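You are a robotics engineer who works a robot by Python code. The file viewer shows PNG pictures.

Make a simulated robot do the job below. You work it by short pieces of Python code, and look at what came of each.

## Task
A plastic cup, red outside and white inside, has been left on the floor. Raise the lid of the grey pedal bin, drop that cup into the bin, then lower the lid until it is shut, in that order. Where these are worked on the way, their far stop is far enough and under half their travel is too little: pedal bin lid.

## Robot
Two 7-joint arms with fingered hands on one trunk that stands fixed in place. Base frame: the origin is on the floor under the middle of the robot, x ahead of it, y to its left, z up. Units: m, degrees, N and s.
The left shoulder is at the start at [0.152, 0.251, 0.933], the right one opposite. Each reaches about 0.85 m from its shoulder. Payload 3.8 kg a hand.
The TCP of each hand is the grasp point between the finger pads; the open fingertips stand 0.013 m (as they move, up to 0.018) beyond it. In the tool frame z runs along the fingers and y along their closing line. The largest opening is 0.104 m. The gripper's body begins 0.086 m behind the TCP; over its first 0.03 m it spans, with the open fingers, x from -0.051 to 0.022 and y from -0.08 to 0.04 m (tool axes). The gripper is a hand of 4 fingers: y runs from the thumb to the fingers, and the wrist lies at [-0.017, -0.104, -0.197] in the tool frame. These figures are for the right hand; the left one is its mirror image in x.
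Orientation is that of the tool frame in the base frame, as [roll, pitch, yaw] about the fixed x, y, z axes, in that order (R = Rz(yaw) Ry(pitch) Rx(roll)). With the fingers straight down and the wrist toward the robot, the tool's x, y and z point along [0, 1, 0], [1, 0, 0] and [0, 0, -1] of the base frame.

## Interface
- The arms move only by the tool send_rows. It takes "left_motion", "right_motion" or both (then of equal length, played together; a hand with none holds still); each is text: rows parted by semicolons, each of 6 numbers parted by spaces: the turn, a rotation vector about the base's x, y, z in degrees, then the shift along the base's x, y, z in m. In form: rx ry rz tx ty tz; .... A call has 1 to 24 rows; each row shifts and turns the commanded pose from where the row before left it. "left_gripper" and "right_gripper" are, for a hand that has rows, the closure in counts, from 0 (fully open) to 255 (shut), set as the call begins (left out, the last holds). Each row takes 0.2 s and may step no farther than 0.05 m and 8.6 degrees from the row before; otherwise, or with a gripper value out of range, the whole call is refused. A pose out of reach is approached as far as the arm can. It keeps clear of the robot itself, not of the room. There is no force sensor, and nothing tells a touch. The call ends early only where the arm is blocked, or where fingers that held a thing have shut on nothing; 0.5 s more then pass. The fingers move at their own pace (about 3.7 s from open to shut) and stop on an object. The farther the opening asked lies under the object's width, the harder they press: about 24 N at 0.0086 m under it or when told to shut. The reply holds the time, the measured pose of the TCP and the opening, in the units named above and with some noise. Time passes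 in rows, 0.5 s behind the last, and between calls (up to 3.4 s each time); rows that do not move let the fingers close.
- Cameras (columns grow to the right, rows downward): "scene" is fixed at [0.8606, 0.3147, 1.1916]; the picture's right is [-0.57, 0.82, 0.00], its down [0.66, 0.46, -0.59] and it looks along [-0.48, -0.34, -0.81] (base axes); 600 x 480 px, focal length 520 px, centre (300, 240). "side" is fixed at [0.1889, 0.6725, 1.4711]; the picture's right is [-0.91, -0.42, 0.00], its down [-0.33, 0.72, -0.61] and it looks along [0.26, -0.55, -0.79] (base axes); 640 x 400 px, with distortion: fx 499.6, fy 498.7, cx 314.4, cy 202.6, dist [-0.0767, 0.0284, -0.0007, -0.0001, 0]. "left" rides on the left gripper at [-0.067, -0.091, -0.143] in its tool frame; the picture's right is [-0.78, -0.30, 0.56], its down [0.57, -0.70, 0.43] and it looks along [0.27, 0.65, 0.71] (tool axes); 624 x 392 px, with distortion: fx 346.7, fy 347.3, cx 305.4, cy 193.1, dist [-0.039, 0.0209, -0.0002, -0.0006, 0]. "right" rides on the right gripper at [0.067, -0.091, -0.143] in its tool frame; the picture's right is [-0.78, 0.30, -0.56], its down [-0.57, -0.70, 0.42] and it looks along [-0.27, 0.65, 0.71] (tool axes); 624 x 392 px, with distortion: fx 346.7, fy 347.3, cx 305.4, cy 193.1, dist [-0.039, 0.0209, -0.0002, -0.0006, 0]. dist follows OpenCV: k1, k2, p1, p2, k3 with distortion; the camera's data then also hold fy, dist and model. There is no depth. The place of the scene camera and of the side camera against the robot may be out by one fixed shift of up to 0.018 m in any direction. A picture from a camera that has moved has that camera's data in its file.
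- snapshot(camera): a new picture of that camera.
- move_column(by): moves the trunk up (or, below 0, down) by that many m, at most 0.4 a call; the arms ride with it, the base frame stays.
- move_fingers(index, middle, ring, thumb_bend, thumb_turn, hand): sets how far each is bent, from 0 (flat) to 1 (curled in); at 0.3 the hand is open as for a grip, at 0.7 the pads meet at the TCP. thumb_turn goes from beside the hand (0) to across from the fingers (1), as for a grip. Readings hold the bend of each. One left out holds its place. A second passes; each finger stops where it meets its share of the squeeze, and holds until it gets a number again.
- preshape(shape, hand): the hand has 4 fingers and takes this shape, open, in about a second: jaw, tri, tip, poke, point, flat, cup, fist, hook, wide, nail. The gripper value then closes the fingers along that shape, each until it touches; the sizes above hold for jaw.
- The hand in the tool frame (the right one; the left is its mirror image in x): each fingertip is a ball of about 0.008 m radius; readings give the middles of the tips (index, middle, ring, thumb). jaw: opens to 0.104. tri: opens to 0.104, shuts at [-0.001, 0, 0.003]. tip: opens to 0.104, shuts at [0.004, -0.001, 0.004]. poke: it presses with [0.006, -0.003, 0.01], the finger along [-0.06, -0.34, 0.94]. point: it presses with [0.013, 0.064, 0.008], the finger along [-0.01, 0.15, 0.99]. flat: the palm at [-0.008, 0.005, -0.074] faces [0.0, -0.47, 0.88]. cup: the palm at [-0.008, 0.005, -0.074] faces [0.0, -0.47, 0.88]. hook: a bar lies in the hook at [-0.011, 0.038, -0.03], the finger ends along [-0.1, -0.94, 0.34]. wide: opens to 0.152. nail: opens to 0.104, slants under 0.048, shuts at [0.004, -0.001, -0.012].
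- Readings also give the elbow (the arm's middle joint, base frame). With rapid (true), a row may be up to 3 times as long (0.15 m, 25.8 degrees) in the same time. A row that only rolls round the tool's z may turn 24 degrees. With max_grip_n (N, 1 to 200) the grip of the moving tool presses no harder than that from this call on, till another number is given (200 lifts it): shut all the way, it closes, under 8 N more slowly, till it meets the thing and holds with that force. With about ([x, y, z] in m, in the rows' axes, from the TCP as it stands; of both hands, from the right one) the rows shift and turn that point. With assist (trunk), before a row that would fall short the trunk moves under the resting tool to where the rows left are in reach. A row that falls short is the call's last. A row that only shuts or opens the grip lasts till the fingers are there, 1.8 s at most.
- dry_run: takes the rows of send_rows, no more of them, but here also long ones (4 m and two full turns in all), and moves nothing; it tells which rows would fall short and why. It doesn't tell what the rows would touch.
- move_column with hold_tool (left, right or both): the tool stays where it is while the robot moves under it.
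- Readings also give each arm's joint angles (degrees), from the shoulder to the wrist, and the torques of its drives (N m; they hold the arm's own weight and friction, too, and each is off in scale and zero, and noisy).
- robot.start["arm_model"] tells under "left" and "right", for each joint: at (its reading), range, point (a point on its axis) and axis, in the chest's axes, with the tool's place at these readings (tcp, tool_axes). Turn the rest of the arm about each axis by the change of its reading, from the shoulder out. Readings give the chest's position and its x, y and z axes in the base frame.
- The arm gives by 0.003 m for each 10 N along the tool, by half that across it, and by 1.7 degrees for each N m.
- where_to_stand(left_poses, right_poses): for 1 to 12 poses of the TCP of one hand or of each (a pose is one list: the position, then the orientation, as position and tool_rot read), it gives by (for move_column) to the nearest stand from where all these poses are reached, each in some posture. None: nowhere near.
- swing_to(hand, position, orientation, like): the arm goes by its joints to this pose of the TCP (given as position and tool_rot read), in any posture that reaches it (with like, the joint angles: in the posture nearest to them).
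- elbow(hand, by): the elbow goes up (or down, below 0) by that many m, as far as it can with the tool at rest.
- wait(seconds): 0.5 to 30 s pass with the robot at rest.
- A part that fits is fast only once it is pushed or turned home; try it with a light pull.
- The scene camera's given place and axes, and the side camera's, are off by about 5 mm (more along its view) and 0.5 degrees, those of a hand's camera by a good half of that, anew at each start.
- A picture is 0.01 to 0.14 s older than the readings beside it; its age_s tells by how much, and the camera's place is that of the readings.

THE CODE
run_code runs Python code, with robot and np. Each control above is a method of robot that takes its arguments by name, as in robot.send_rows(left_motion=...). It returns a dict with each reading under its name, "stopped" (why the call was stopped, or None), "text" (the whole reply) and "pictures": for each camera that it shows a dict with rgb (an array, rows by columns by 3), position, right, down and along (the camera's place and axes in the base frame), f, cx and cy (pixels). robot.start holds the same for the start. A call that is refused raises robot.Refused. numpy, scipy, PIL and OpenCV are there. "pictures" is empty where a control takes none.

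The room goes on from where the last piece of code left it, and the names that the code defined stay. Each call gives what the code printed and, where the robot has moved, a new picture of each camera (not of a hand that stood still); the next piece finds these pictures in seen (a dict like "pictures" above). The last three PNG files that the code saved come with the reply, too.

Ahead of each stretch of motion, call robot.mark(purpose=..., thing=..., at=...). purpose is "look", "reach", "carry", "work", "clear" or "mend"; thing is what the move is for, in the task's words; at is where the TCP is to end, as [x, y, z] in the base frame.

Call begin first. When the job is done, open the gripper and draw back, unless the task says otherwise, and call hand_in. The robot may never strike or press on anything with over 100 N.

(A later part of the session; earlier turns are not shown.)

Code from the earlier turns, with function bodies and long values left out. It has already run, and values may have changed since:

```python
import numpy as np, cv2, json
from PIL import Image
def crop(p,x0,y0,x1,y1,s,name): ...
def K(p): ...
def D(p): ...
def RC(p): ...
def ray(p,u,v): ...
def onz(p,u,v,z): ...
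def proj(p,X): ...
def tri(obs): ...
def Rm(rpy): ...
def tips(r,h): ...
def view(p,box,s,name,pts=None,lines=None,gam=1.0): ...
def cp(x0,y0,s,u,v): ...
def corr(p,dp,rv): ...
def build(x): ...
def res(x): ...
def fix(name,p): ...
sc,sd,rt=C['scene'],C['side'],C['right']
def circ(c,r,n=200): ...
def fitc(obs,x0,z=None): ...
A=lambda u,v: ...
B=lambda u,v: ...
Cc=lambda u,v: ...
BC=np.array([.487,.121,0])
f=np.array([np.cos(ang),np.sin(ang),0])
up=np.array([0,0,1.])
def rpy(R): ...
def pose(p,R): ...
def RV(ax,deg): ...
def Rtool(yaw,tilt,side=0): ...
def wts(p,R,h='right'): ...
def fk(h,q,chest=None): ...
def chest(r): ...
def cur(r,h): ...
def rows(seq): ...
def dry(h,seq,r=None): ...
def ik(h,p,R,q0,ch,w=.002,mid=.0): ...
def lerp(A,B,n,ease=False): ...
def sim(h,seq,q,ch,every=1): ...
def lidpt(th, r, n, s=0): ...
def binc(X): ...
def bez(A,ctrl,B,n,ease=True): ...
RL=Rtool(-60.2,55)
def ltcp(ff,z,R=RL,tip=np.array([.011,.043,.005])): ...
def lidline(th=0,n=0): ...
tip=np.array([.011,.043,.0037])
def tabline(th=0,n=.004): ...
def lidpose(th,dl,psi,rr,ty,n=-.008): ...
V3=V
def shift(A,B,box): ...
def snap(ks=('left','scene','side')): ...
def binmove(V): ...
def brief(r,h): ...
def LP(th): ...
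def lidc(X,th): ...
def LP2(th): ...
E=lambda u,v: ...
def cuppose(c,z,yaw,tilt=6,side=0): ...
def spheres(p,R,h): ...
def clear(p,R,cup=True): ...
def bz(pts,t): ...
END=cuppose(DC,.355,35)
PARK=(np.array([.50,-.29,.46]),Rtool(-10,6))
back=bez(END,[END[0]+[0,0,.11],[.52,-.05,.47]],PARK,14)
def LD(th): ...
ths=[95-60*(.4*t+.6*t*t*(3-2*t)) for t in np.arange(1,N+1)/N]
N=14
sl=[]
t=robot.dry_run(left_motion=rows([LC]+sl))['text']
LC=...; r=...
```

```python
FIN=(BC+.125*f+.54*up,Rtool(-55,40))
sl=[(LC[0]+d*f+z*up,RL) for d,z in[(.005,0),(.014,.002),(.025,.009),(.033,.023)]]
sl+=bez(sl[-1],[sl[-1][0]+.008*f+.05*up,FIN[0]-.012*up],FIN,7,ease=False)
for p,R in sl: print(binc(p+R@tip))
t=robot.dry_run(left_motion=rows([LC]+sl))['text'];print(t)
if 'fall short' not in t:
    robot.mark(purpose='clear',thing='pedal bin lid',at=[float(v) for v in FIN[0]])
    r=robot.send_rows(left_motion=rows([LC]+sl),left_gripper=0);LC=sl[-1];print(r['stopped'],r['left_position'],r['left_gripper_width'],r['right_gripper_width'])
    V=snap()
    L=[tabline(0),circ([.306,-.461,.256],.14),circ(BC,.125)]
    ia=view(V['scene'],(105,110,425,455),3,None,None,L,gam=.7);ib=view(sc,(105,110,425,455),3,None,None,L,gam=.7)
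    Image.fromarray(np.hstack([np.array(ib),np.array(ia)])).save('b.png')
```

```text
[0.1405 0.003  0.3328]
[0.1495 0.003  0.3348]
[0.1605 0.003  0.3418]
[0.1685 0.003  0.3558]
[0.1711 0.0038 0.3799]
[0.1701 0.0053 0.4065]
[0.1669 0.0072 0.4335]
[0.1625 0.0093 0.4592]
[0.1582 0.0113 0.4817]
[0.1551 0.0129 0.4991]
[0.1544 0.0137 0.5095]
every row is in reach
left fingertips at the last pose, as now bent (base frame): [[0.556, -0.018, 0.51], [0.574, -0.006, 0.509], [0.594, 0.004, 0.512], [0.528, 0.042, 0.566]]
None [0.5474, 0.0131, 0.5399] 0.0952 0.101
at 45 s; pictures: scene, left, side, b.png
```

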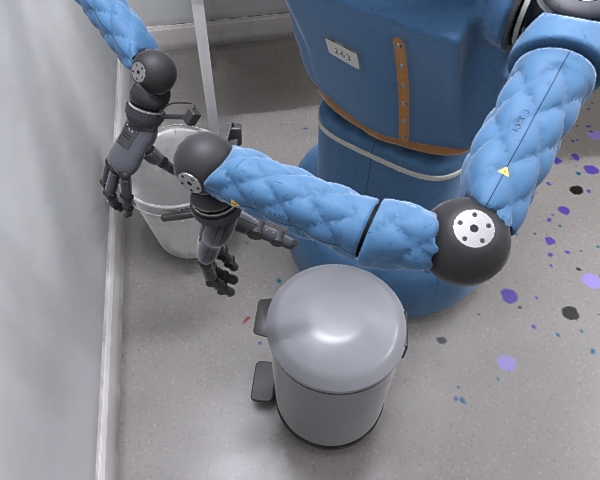

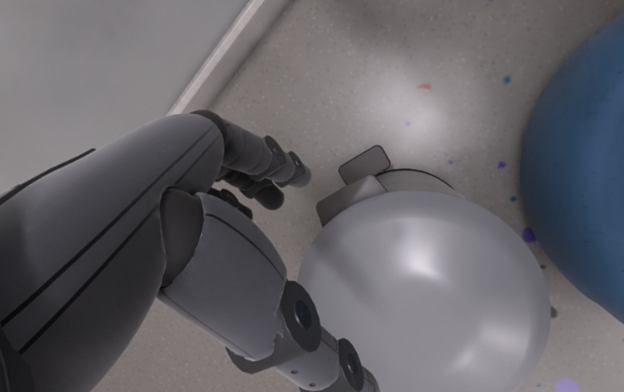

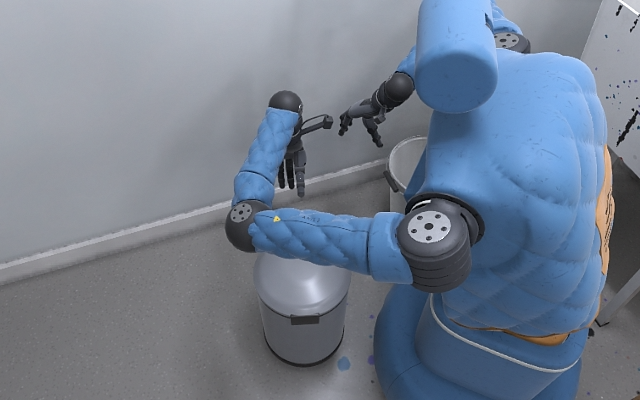

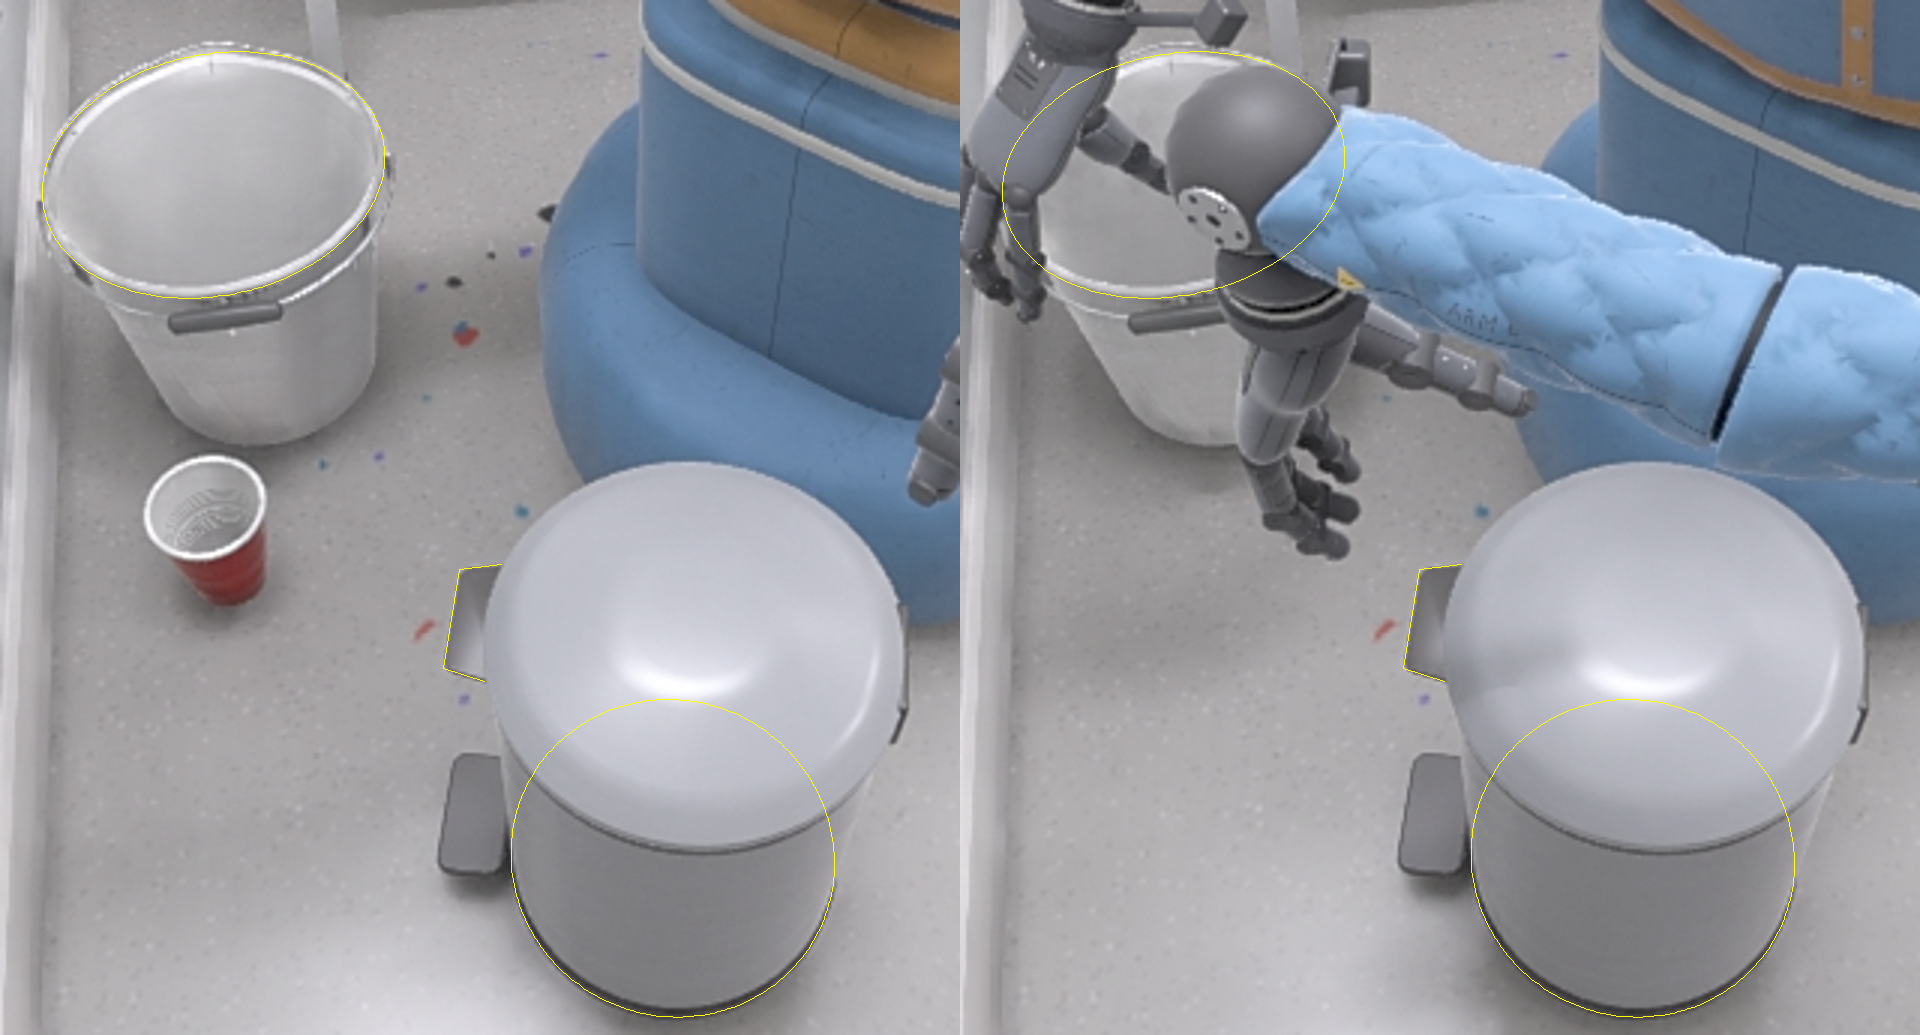

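Request:
hand_in()

```text
Handed in.
```

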